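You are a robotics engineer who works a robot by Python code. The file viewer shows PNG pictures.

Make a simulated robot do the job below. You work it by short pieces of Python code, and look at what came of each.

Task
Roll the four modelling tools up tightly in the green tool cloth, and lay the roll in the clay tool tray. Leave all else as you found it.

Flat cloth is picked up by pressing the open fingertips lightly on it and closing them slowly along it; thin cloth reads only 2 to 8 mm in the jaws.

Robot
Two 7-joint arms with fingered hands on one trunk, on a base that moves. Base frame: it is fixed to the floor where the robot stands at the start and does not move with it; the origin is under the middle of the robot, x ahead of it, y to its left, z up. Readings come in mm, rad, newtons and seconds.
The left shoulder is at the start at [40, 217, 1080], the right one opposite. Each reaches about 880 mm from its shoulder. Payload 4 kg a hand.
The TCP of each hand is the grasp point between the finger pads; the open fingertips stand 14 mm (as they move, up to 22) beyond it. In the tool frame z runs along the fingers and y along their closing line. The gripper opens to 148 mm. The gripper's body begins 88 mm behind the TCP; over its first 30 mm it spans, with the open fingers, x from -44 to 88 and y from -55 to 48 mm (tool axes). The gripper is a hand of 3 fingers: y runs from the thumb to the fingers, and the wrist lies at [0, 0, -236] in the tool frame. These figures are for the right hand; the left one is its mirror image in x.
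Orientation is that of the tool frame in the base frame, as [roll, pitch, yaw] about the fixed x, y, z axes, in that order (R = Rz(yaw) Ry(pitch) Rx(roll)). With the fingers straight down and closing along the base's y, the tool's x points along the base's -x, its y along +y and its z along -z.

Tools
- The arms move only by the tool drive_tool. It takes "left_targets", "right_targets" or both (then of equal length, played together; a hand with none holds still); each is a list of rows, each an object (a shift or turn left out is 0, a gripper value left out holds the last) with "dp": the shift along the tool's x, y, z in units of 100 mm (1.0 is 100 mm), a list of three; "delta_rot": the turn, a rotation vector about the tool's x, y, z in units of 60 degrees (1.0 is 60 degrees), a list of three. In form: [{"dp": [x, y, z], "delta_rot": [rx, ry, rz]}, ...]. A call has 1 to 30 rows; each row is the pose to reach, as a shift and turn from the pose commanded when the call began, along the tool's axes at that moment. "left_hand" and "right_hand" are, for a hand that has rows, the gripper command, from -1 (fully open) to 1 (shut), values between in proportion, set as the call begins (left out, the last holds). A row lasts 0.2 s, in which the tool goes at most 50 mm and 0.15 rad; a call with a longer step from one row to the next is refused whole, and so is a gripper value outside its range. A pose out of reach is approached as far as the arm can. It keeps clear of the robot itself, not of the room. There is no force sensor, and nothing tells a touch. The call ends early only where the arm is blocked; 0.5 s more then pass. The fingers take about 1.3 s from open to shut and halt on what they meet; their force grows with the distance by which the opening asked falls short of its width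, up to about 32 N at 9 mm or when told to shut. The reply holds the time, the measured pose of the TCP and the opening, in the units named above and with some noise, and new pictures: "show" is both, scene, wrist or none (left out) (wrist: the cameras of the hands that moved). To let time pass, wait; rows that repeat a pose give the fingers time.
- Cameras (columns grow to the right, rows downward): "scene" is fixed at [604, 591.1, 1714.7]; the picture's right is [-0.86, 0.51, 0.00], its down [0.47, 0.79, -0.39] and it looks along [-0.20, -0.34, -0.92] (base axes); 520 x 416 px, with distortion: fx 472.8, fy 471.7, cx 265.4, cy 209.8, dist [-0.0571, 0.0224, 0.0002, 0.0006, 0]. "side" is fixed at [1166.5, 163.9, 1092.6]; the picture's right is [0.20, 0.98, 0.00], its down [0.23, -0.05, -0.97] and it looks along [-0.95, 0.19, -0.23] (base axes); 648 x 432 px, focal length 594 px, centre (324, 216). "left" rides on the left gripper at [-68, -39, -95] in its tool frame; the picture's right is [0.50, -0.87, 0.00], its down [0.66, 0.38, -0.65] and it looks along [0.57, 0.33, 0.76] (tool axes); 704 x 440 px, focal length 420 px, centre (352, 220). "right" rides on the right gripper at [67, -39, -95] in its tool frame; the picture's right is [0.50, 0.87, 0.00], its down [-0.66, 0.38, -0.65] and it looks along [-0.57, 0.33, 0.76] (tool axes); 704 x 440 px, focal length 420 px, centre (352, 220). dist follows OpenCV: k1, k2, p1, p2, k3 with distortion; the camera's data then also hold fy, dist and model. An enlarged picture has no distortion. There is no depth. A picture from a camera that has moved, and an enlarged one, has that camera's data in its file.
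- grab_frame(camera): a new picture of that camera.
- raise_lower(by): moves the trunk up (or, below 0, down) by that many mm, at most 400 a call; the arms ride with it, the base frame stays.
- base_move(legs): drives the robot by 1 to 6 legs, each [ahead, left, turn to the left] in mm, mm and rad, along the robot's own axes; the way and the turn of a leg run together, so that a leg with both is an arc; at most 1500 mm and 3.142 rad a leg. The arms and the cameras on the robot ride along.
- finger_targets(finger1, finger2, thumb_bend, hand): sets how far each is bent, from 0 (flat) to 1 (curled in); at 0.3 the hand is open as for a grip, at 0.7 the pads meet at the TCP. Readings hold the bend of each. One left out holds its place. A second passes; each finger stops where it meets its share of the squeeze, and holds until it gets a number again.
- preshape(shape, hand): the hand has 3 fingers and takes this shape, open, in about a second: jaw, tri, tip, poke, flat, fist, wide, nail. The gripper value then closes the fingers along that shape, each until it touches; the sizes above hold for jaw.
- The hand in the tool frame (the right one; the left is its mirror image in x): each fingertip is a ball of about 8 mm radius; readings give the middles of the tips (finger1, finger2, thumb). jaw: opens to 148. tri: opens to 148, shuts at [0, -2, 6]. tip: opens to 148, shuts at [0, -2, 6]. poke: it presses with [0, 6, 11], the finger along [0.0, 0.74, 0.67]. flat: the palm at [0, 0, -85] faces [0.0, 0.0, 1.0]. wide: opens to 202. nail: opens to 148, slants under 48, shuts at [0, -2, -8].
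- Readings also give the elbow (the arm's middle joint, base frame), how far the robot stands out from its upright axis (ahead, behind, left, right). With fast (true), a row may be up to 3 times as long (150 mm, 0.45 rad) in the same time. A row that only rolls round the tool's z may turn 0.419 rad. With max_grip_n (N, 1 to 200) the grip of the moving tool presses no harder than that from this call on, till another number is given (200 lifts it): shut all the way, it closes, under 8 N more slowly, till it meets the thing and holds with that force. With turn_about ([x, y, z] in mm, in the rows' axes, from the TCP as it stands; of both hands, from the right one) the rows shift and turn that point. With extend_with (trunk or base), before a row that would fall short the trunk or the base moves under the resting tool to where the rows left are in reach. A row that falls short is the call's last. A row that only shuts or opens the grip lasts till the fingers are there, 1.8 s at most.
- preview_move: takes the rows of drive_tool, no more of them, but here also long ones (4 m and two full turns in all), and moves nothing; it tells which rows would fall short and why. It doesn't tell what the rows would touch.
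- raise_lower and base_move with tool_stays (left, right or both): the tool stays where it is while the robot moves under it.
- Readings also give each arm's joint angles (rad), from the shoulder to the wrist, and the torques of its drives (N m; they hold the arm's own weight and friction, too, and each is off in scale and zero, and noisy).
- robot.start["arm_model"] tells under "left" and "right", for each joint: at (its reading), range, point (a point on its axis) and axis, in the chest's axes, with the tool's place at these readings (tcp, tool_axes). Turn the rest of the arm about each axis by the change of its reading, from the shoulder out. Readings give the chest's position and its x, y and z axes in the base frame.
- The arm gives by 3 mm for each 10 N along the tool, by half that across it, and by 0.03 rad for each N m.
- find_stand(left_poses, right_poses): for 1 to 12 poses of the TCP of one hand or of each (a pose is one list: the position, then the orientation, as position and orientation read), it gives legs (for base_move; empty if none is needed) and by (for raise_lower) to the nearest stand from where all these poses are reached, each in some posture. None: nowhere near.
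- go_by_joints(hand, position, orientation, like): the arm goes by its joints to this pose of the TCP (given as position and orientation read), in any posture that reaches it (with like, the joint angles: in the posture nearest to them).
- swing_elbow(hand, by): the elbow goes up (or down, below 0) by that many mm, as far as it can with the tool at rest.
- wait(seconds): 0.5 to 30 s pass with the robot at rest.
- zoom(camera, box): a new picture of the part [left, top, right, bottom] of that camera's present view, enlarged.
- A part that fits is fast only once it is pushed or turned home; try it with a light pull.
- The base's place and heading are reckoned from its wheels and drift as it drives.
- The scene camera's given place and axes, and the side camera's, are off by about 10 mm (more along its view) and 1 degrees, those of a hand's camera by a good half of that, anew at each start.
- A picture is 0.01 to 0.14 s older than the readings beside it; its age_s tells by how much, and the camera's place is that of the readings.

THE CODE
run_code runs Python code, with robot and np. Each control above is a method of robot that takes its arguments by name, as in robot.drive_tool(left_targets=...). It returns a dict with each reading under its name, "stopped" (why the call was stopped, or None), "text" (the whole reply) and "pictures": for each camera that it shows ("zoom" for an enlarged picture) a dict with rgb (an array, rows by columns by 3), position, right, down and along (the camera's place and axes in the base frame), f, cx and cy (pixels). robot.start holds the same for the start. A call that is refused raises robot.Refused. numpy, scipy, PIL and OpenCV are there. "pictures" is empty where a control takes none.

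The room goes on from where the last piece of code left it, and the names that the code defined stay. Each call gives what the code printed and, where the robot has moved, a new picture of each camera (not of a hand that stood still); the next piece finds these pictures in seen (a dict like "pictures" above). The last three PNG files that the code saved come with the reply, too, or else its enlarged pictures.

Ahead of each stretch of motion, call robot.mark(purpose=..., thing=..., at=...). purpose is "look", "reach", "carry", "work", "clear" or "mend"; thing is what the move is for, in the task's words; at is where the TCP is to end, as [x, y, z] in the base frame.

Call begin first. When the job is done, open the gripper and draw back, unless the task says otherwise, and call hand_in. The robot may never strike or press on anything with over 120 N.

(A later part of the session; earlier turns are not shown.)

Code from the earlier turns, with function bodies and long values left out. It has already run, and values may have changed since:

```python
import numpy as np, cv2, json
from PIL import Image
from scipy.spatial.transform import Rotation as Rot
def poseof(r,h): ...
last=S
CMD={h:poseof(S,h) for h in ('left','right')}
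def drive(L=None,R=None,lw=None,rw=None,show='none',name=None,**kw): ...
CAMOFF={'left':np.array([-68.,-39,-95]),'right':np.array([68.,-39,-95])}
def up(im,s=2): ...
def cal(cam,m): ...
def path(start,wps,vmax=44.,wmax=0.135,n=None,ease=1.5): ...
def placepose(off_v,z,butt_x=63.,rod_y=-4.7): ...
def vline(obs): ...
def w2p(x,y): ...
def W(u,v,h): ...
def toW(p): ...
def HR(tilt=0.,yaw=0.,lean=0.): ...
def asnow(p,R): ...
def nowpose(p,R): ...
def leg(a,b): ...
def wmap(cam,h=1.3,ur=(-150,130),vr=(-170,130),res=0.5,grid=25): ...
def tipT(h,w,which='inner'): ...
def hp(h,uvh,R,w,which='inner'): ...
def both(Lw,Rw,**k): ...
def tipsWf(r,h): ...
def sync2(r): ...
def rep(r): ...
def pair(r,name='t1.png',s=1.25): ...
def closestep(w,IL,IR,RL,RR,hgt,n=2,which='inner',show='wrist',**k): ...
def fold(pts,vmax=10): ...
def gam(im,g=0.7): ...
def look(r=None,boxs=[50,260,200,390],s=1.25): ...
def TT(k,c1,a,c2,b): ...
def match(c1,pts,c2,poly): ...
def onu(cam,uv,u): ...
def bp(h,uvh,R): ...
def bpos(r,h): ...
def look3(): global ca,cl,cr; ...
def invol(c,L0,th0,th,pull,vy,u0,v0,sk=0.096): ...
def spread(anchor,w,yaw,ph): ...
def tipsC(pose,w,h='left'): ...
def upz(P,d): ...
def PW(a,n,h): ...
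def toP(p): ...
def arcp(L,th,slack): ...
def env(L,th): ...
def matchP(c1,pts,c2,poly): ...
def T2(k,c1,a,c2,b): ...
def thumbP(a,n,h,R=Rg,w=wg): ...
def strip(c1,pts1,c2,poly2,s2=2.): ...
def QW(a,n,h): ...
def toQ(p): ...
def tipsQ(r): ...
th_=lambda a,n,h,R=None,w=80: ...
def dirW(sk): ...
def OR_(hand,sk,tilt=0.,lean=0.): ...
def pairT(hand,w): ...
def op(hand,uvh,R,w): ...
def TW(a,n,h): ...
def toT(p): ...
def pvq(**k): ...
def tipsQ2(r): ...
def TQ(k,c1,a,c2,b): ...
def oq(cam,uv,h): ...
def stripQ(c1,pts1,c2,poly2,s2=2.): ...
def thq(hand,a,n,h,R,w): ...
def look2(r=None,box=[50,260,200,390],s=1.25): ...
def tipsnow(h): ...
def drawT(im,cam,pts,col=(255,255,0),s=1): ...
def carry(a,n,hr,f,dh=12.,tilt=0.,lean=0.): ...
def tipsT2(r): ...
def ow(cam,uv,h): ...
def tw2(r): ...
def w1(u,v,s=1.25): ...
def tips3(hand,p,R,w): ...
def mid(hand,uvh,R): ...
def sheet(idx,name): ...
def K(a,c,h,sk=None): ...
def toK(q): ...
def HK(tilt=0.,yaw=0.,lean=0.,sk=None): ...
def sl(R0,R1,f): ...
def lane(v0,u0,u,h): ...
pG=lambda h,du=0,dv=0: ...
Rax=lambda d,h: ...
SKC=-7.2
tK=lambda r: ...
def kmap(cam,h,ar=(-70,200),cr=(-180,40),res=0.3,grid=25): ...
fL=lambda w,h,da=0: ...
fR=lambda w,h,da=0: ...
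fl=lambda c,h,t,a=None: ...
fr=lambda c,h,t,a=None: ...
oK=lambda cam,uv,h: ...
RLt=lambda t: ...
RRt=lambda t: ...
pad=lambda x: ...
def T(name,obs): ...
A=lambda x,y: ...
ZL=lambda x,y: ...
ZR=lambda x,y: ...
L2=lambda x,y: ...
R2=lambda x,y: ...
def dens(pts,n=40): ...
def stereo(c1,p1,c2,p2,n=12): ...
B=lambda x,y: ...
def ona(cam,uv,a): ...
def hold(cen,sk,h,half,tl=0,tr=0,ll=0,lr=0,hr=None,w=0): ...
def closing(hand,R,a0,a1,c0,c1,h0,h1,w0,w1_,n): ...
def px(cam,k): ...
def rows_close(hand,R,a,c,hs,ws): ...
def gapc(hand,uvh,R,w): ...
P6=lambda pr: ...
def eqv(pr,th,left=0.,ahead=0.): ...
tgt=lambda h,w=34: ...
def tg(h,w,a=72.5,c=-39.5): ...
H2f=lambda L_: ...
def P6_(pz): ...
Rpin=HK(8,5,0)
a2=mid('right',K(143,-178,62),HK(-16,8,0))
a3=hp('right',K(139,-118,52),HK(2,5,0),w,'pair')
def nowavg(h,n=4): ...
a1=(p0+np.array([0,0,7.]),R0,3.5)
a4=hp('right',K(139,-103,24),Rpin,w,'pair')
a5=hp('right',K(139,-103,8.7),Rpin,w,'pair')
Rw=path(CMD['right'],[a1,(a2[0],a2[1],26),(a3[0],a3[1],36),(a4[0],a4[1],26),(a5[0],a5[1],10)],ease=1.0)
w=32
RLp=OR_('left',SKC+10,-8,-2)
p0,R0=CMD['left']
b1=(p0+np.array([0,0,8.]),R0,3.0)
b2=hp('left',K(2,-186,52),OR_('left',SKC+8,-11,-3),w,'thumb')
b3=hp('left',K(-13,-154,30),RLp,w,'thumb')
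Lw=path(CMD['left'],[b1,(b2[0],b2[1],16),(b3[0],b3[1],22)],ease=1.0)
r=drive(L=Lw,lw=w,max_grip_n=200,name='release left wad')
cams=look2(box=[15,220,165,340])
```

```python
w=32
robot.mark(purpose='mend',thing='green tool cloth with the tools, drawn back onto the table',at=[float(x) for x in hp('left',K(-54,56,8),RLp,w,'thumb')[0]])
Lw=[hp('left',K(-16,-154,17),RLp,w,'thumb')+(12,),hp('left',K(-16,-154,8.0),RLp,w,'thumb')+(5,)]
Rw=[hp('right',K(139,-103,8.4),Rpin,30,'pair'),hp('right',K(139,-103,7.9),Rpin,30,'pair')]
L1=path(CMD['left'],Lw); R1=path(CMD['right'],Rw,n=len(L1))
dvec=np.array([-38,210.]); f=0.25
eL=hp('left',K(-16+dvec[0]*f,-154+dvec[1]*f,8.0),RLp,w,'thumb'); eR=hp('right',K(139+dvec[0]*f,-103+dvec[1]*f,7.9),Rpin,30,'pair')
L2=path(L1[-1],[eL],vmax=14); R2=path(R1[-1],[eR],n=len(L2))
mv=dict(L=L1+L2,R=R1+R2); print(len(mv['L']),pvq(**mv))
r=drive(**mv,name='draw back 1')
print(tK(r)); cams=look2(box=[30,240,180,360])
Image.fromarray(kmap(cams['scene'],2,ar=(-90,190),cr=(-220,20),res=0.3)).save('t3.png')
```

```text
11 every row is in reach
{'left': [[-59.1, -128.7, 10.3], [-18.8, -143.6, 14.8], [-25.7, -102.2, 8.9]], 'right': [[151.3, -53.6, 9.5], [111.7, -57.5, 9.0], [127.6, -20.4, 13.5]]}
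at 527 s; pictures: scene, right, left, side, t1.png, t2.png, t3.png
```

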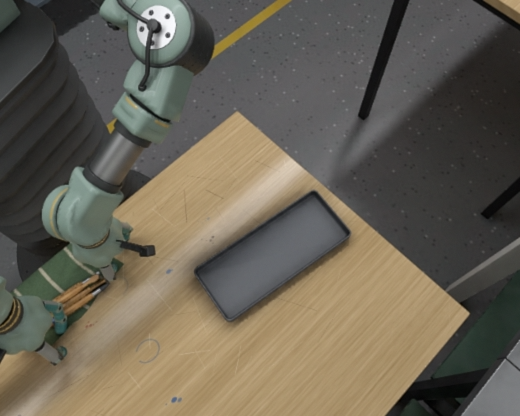

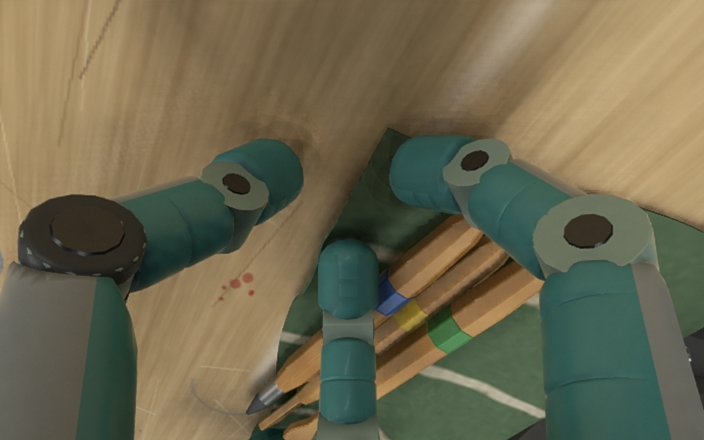

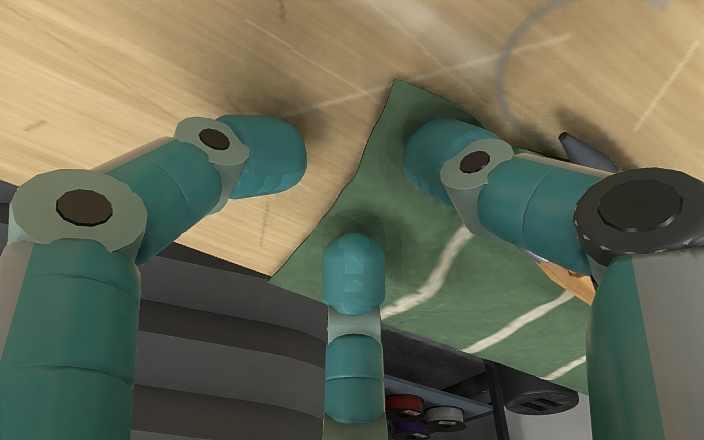

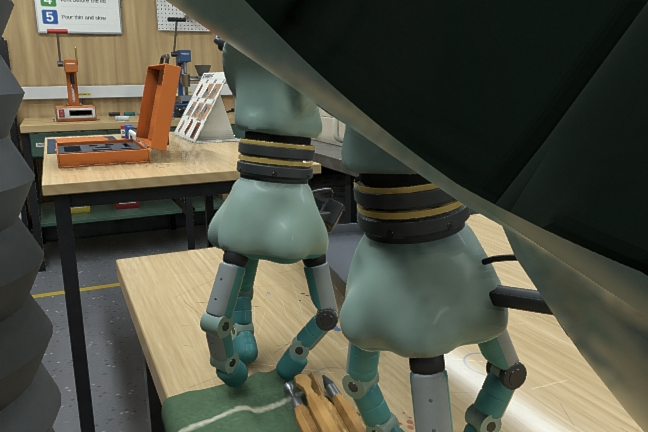

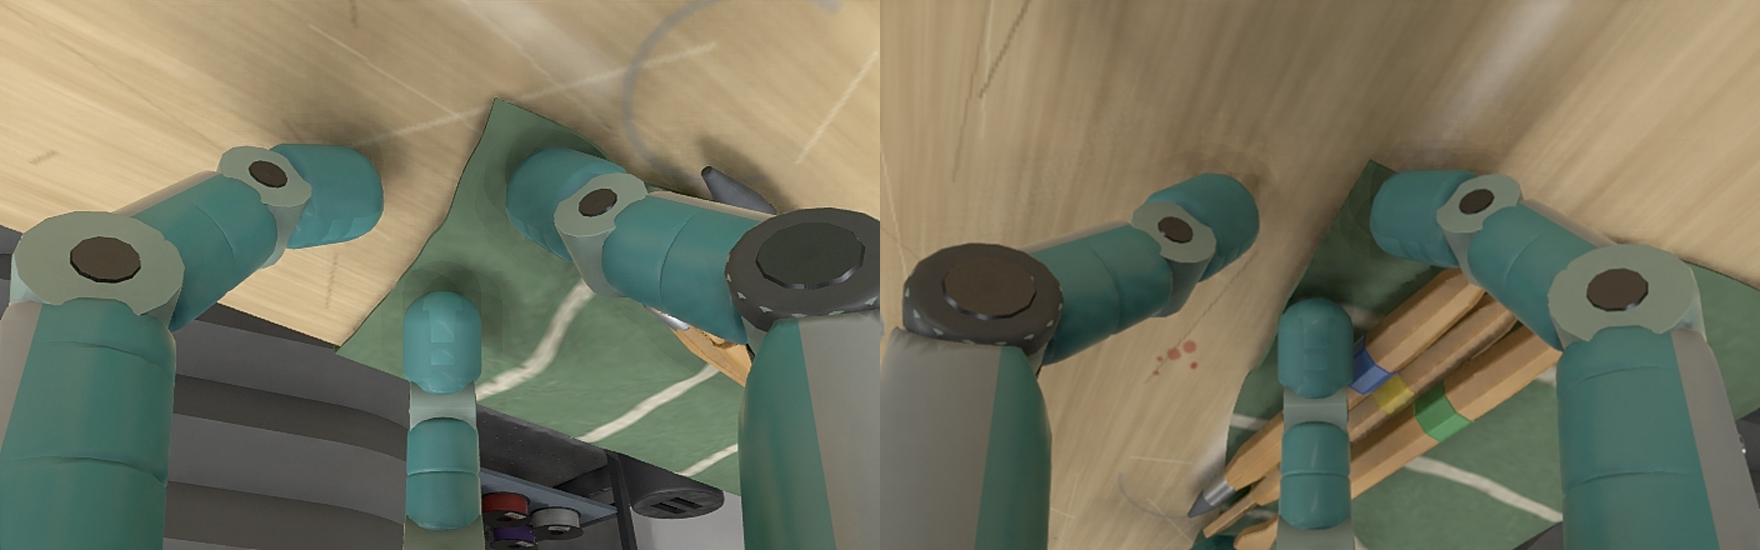

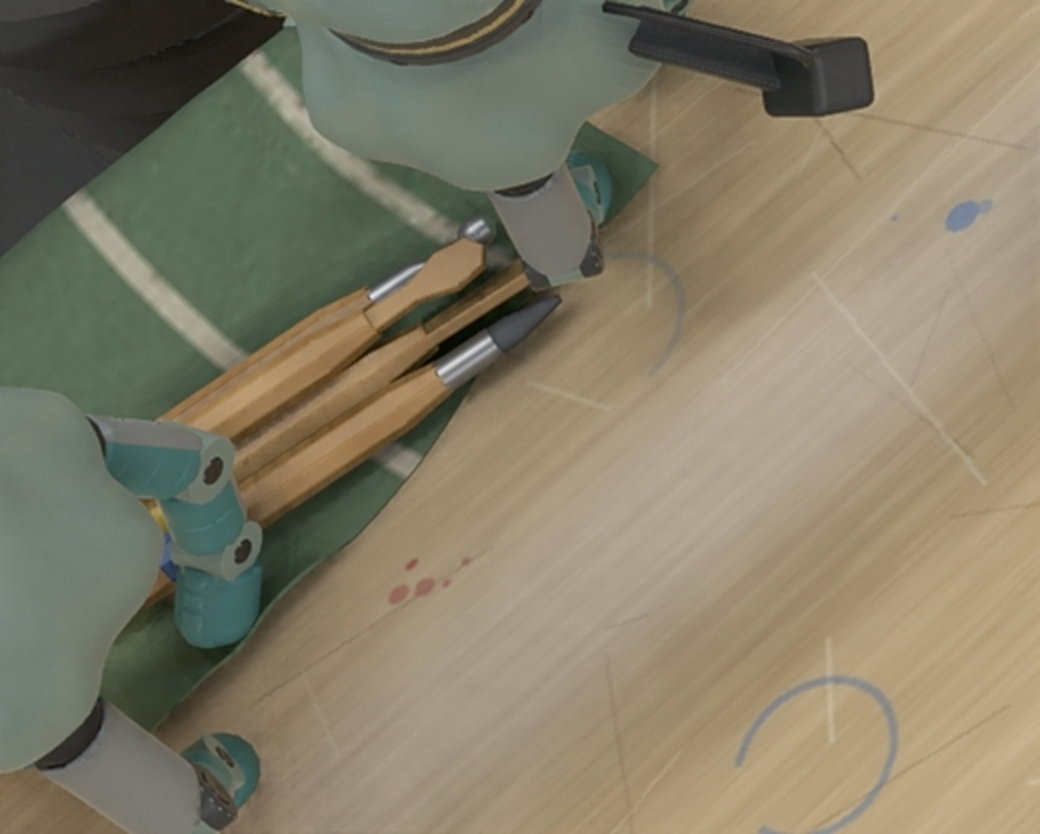

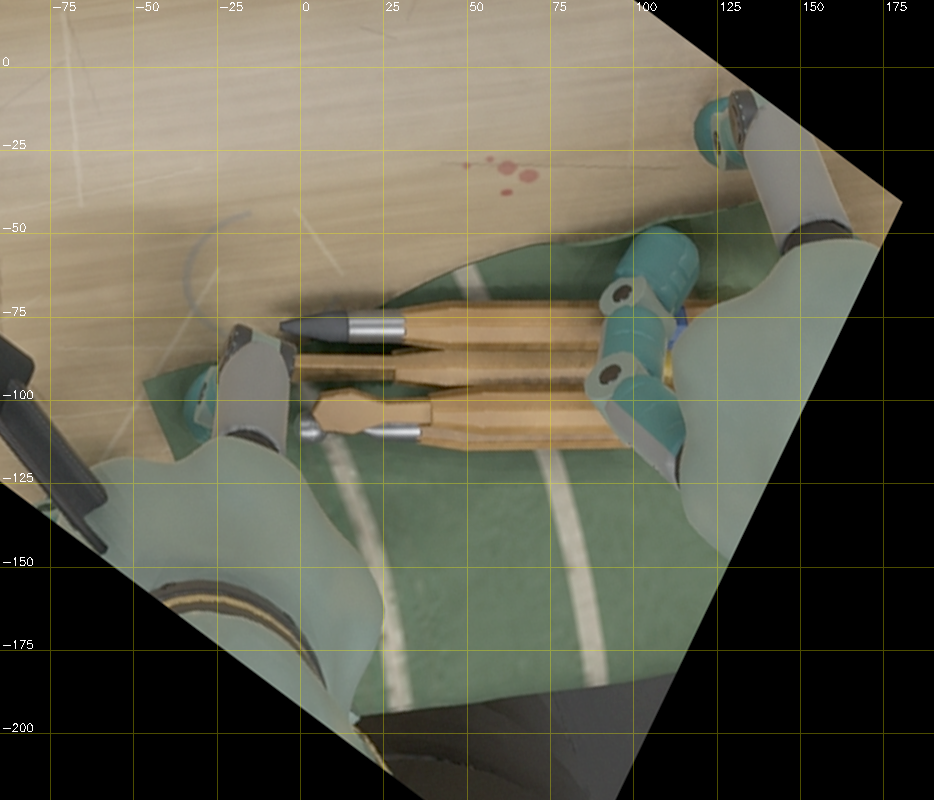

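```python
eL=hp('left',K(-25.5-30,-101.5+155,8.0),OR_('left',SKC+7,-8,-2),32,'thumb'); eR=hp('right',K(129.5-27,-50.5+146,7.9),HK(8,2,0),30,'pair')
mv=both([eL],[eR],vmax=20,ease=2.5); print(len(mv['L']),pvq(**mv))
r=drive(**mv,name='draw back 2')
print(tK(r)); cams=look2(box=[30,225,230,405])
Image.fromarray(kmap(cams['scene'],2,ar=(-110,200),cr=(-200,130),res=0.35)).save('t3.png')
```

```text
11 every row is in reach
{'left': [[-90.8, 30.3, 12.4], [-51.3, 13.4, 17.0], [-55.4, 57.3, 11.0]], 'right': [[123.2, 96.9, 11.4], [83.5, 94.7, 10.4], [102.6, 130.6, 15.1]]}
at 530 s; pictures: scene, right, left, side, t1.png, t2.png, t3.png
```

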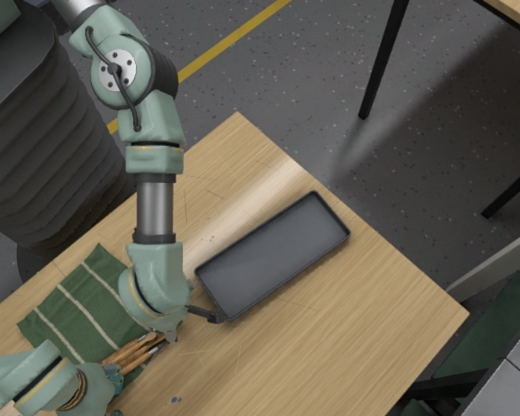

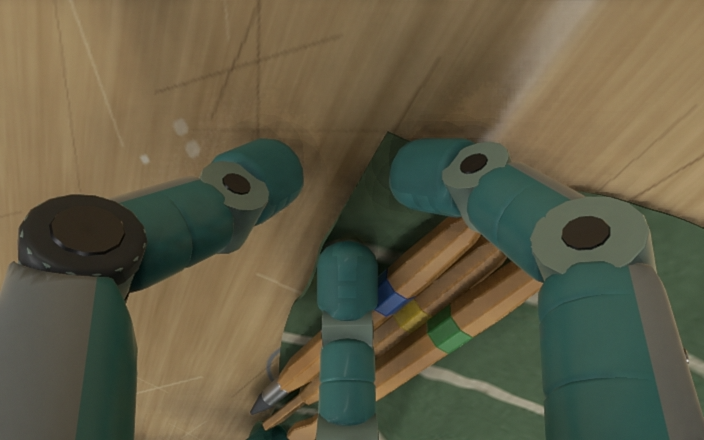

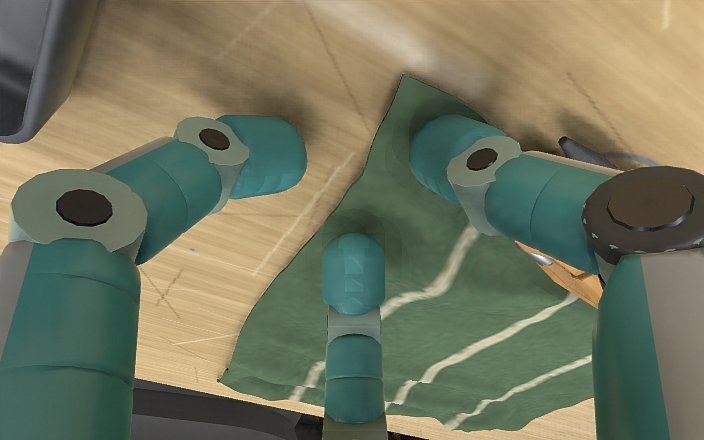

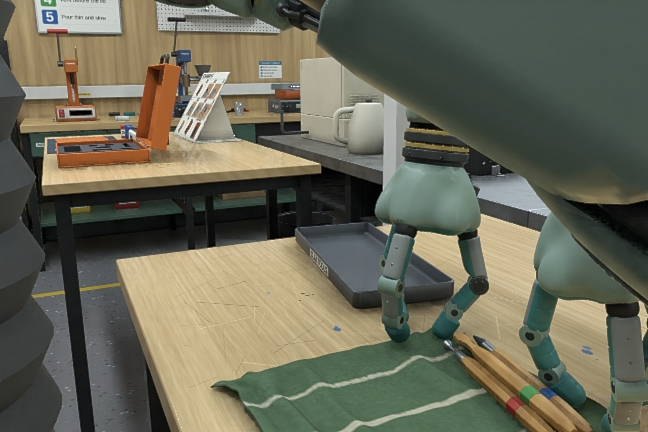

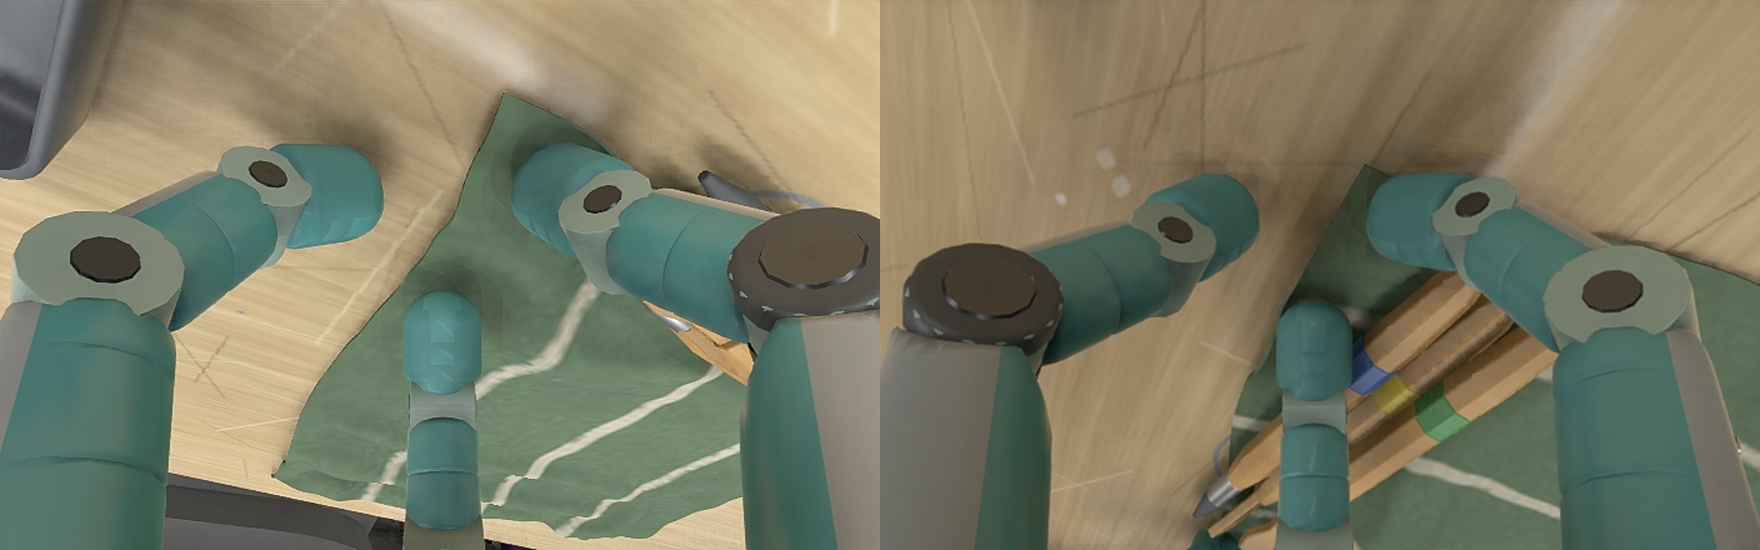

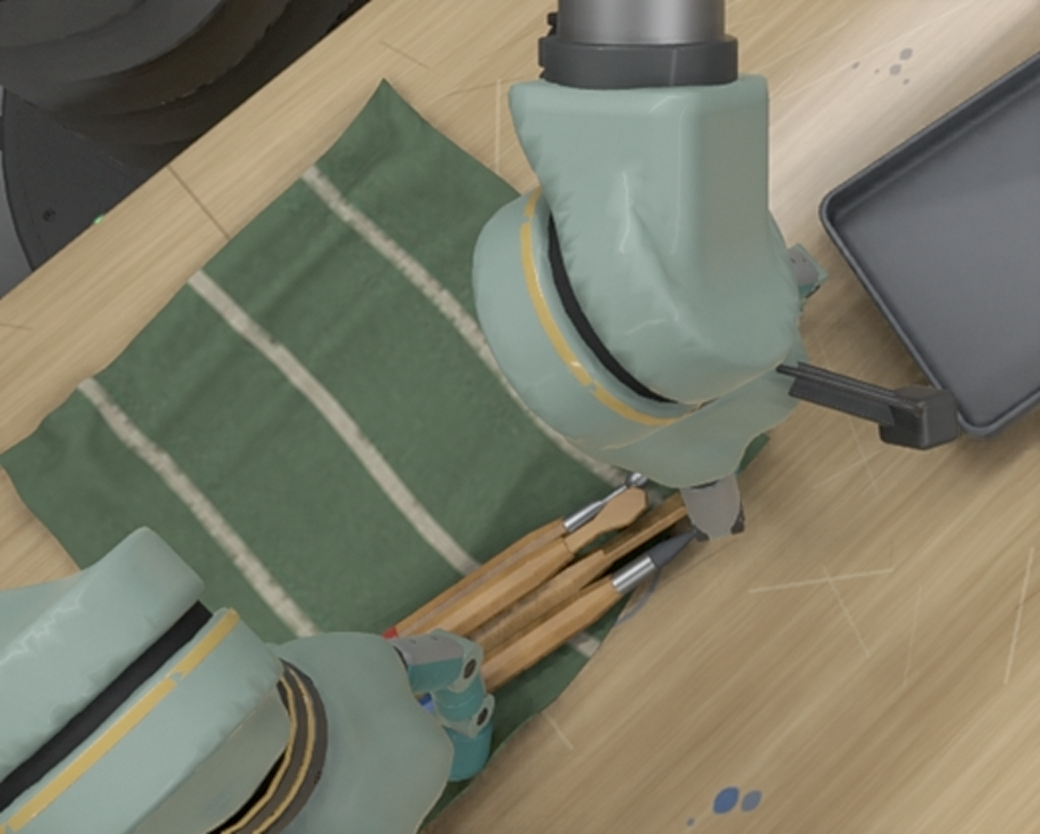

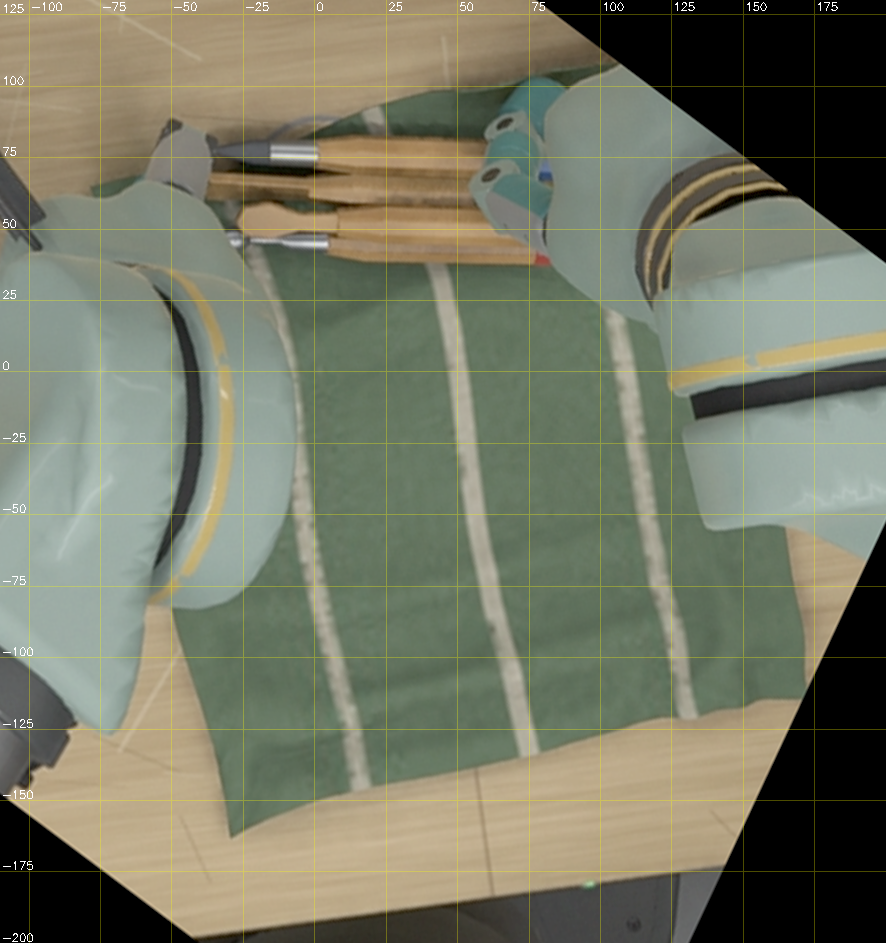

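```python
import linecache
ks=[k for k in linecache.cache.keys() if not k.startswith('/')]
print(len(ks),ks[:3],ks[-3:])
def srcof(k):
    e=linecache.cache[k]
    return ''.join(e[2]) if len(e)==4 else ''
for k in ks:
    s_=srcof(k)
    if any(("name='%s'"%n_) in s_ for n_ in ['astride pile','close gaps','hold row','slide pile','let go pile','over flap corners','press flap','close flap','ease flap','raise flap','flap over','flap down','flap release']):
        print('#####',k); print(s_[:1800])
```

```text
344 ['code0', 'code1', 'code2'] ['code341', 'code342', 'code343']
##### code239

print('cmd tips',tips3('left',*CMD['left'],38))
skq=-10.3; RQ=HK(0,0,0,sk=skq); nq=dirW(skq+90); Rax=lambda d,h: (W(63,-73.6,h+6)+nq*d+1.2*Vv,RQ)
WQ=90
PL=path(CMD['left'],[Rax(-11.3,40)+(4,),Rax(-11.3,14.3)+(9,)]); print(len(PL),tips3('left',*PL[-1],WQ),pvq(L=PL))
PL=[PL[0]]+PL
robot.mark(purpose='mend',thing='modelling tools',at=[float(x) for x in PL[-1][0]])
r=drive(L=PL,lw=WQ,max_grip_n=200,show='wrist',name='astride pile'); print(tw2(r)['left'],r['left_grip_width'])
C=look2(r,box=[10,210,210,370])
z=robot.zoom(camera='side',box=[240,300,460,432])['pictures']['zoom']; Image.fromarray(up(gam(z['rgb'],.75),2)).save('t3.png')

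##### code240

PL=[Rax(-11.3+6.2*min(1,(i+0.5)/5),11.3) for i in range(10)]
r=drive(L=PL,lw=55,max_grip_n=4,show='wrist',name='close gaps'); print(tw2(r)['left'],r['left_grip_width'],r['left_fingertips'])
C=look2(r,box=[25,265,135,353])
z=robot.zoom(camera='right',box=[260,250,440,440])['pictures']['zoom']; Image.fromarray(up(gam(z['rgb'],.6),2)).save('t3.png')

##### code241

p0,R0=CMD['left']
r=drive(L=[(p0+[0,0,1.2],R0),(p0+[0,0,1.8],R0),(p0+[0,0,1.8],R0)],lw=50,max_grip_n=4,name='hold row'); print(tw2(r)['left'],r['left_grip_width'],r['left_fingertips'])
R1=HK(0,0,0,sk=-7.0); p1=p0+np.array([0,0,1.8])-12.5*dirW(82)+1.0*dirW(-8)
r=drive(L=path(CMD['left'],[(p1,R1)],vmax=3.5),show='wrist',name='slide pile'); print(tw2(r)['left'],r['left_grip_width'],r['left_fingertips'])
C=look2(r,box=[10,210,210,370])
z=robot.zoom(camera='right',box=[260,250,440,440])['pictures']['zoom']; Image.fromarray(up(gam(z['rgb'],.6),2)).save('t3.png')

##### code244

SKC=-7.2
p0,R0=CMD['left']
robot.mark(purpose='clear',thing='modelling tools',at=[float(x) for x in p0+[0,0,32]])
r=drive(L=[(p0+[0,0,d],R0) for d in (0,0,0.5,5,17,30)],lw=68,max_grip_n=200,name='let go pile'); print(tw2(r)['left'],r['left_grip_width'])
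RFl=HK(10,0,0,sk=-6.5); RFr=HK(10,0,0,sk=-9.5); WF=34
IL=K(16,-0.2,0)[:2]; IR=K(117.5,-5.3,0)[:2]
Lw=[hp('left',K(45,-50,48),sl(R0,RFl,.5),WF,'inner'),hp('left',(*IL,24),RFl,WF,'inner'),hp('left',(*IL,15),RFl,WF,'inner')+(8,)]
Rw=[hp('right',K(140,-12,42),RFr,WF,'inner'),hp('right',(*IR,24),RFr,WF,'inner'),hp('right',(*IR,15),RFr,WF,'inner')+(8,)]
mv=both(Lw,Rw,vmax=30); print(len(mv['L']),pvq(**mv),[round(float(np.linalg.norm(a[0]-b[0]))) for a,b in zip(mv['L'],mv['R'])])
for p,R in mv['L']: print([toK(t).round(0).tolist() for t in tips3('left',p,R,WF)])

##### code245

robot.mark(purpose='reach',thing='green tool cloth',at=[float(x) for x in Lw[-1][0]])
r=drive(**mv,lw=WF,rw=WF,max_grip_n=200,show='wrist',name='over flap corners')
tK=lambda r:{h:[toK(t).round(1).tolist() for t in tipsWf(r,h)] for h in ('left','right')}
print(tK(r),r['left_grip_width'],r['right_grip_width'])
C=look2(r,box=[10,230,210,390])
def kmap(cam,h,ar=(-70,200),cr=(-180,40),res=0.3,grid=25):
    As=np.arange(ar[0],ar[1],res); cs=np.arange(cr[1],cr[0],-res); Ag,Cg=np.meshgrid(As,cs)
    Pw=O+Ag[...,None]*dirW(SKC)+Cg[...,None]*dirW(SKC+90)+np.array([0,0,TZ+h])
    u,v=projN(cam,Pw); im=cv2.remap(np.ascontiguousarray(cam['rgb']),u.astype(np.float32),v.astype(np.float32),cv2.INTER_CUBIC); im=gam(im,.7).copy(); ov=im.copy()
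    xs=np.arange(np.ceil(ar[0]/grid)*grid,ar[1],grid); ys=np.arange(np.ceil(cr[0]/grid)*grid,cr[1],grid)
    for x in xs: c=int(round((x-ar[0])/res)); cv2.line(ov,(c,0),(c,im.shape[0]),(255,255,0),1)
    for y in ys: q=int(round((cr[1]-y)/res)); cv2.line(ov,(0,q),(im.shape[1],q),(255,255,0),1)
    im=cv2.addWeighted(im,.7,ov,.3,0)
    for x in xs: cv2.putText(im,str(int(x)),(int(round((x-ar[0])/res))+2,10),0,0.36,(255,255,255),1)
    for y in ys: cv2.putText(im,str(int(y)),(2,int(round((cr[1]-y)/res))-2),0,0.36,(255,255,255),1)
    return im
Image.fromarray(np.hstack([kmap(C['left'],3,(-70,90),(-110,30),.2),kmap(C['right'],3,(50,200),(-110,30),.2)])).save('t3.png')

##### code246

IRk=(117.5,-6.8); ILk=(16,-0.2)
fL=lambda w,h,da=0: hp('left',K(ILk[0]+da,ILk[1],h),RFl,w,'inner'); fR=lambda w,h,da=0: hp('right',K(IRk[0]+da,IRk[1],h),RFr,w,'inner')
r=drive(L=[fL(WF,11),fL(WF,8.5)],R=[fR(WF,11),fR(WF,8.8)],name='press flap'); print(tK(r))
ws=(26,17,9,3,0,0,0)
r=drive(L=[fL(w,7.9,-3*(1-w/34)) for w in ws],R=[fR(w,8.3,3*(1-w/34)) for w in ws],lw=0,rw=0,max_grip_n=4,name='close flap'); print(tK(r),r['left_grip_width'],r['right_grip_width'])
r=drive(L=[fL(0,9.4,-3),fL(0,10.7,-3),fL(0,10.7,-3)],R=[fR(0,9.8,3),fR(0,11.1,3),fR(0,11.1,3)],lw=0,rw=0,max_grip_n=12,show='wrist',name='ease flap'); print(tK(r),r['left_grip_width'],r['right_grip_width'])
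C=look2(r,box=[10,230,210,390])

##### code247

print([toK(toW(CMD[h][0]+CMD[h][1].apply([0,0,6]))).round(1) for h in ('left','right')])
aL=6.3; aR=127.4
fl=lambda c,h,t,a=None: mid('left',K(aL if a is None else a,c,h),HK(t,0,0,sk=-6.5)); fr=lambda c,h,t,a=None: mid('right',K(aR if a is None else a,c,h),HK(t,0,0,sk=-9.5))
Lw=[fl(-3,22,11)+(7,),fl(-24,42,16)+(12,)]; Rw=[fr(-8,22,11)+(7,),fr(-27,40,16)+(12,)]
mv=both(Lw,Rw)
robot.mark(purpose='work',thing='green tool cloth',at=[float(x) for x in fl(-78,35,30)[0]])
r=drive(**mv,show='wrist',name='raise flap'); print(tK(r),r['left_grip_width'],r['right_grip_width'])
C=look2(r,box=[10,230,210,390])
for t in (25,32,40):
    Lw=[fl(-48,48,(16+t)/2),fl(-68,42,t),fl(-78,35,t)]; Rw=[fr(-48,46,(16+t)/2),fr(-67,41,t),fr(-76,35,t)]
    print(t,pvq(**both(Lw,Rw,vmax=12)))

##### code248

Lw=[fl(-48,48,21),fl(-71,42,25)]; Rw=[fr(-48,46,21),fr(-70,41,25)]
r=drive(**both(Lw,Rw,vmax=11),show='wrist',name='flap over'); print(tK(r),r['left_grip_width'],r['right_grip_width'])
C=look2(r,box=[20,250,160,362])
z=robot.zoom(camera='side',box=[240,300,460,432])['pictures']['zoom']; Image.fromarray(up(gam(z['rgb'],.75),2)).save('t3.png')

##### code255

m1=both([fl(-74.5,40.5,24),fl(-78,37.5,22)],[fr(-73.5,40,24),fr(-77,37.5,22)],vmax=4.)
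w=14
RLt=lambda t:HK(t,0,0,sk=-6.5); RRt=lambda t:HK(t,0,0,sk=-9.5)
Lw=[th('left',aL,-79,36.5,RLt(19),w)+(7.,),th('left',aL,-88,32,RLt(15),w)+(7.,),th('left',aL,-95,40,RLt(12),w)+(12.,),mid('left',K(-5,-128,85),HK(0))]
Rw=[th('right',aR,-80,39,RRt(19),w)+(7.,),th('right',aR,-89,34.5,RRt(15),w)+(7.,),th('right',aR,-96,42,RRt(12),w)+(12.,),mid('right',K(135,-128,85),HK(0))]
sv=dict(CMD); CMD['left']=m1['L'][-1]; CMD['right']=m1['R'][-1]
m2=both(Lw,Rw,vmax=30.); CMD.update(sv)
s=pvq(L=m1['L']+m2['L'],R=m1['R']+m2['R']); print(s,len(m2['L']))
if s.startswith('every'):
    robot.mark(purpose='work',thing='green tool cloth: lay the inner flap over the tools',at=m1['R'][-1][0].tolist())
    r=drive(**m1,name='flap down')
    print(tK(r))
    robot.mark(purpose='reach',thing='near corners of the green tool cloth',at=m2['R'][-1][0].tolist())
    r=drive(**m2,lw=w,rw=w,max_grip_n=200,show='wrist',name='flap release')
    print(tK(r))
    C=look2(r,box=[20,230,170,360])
at 530 s; pictures: none, as the robot has not moved
```

```python
SKC=4.8
zs_=robot.zoom(camera='scene',box=[85,315,195,403])['pictures']['zoom']; czs=cal(zs_,'scene')
m1_=kmap(czs,8,ar=(-70,160),cr=(-10,110),res=0.2,grid=10)
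m2_=kmap(cams['right'],8,ar=(-70,160),cr=(-10,110),res=0.2,grid=10)
Image.fromarray(np.vstack([m1_,m2_])).save('t1.png')
zd_=robot.zoom(camera='side',box=[420,310,620,432])['pictures']['zoom']; czd=cal(zd_,'side')
Image.fromarray(up(gam(zd_['rgb'],.8),2)).save('t2.png')
print(tK(last))
```

```text
{'left': [[-82.5, 48.5, 12.4], [-47.4, 23.7, 17.0], [-42.3, 67.5, 11.0]], 'right': [[140.7, 69.1, 11.4], [101.4, 75.2, 10.4], [127.5, 106.4, 15.1]]}
at 530 s; pictures: t1.png, t2.png
```

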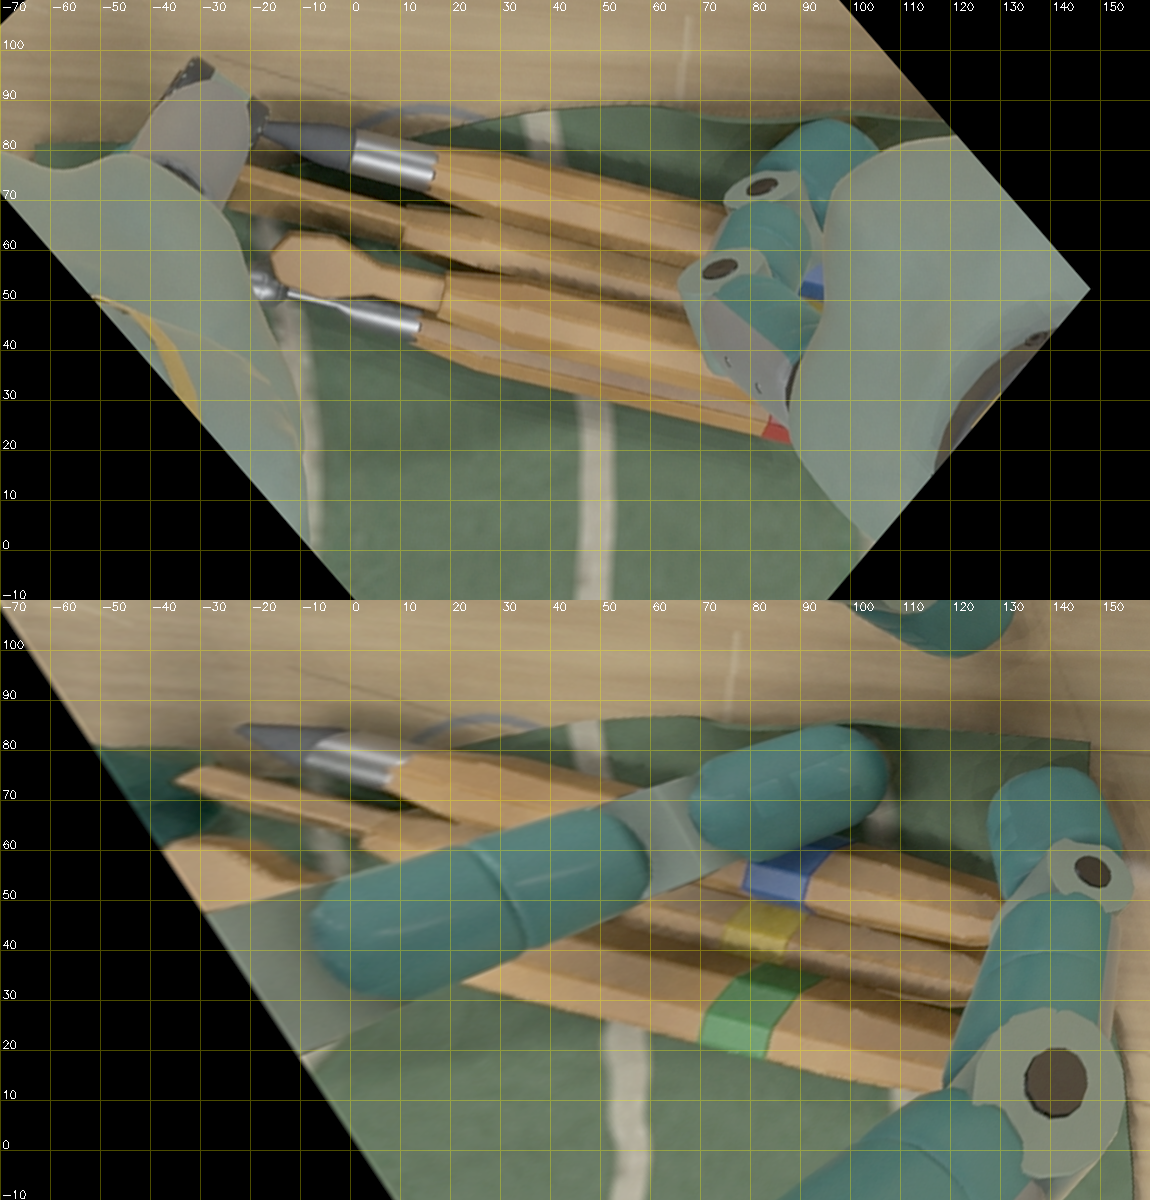

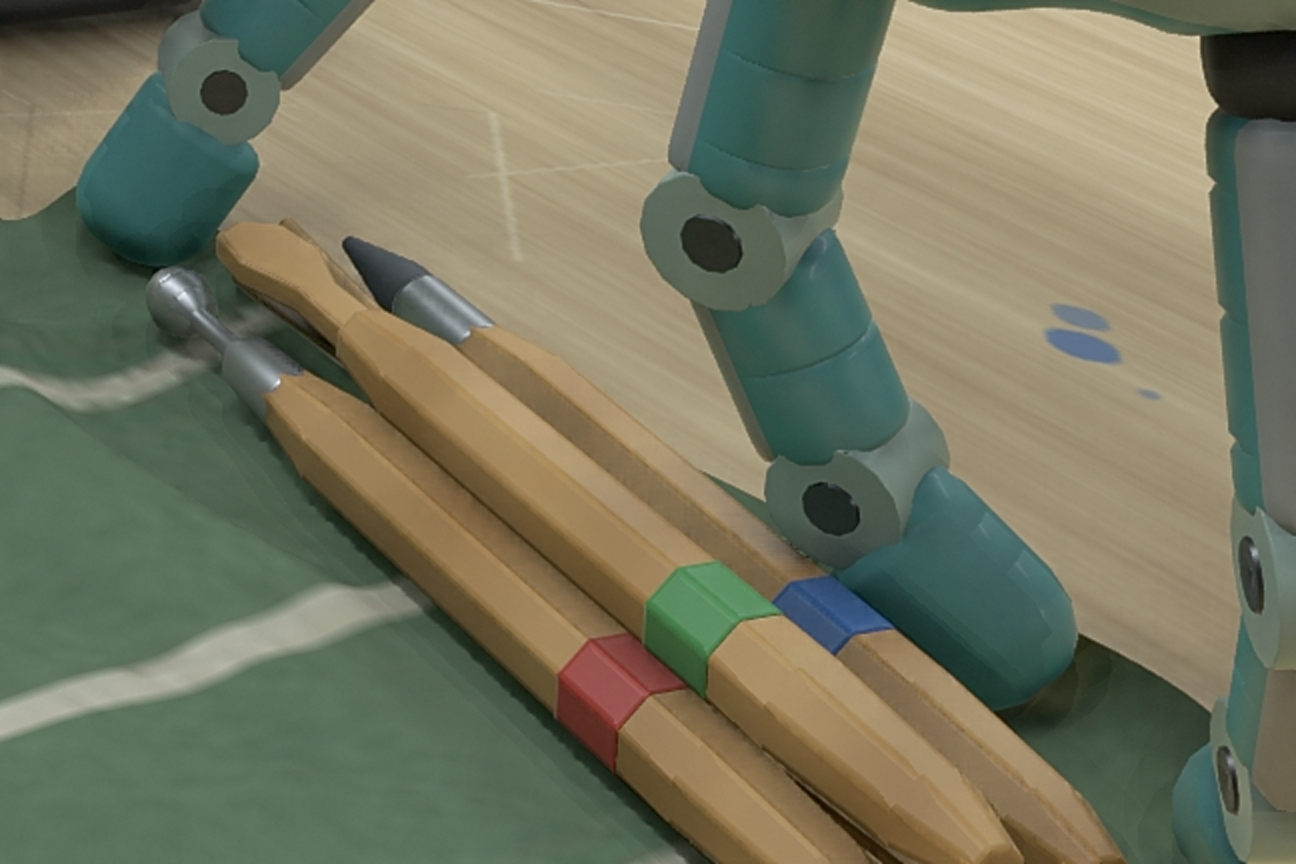

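```python
p0,R0=CMD['right']
skp=-13.0; Rc=HK(0,skp,0); wc=74
cen=(69,48.3)
tg=gapc('right',K(*cen,13.6),Rc,wc)
print([toK(t).round(1).tolist() for t in tips3('right',tg[0],Rc,wc)])
robot.mark(purpose='mend',thing='the four modelling tools',at=[float(x) for x in tg[0]])
r=drive(R=[(p0+np.array([0,0,d]),R0) for d in (5,17,27)],name='lift pin')
hv=gapc('right',K(cen[0]+4,cen[1]+1,43),Rc,wc); hv2=gapc('right',K(*cen,30),Rc,wc)
Rw=path(CMD['right'],[(hv[0],Rc,22),(hv2[0],Rc,12),(tg[0],Rc,8)])
pl,Rl=CMD['left']; thumb=pl+Rl.apply(tipT('left',32,'thumb'))
Rl2=Rot.from_rotvec([0,0,np.radians(-20)])*Rl
Lw=[]
for f in np.linspace(0,1,len(Rw)+1)[1:]:
    s_=min(1,f*1.4); s_=s_*s_*(3-2*s_); Rk=Rot.from_rotvec([0,0,np.radians(-20*s_)])*Rl; Lw.append((thumb-Rk.apply(tipT('left',32,'thumb')),Rk))
s=pvq(L=Lw,R=Rw); print(len(Rw),s)
if s.startswith('every'):
    r=drive(L=Lw,R=Rw,rw=wc,max_grip_n=200,name='astride pile 3')
    print(tK(r)); cams=look2(box=[70,300,200,404])
    zd_=robot.zoom(camera='side',box=[400,290,630,432])['pictures']['zoom']; czd=cal(zd_,'side')
    Image.fromarray(up(gam(zd_['rgb'],.8),2)).save('t3.png')
```

```text
[[99.4, 6.6, 13.6], [23.4, 24.2, 13.6], [76.6, 81.2, 13.6]]
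8 every row is in reach
{'left': [[-84.8, 62.6, 12.5], [-60.3, 27.3, 17.1], [-43.4, 64.6, 11.7]], 'right': [[99.2, 6.2, 14.0], [23.0, 24.4, 14.4], [75.4, 81.0, 13.0]]}
at 533 s; pictures: scene, right, left, side, t1.png, t2.png, t3.png
```

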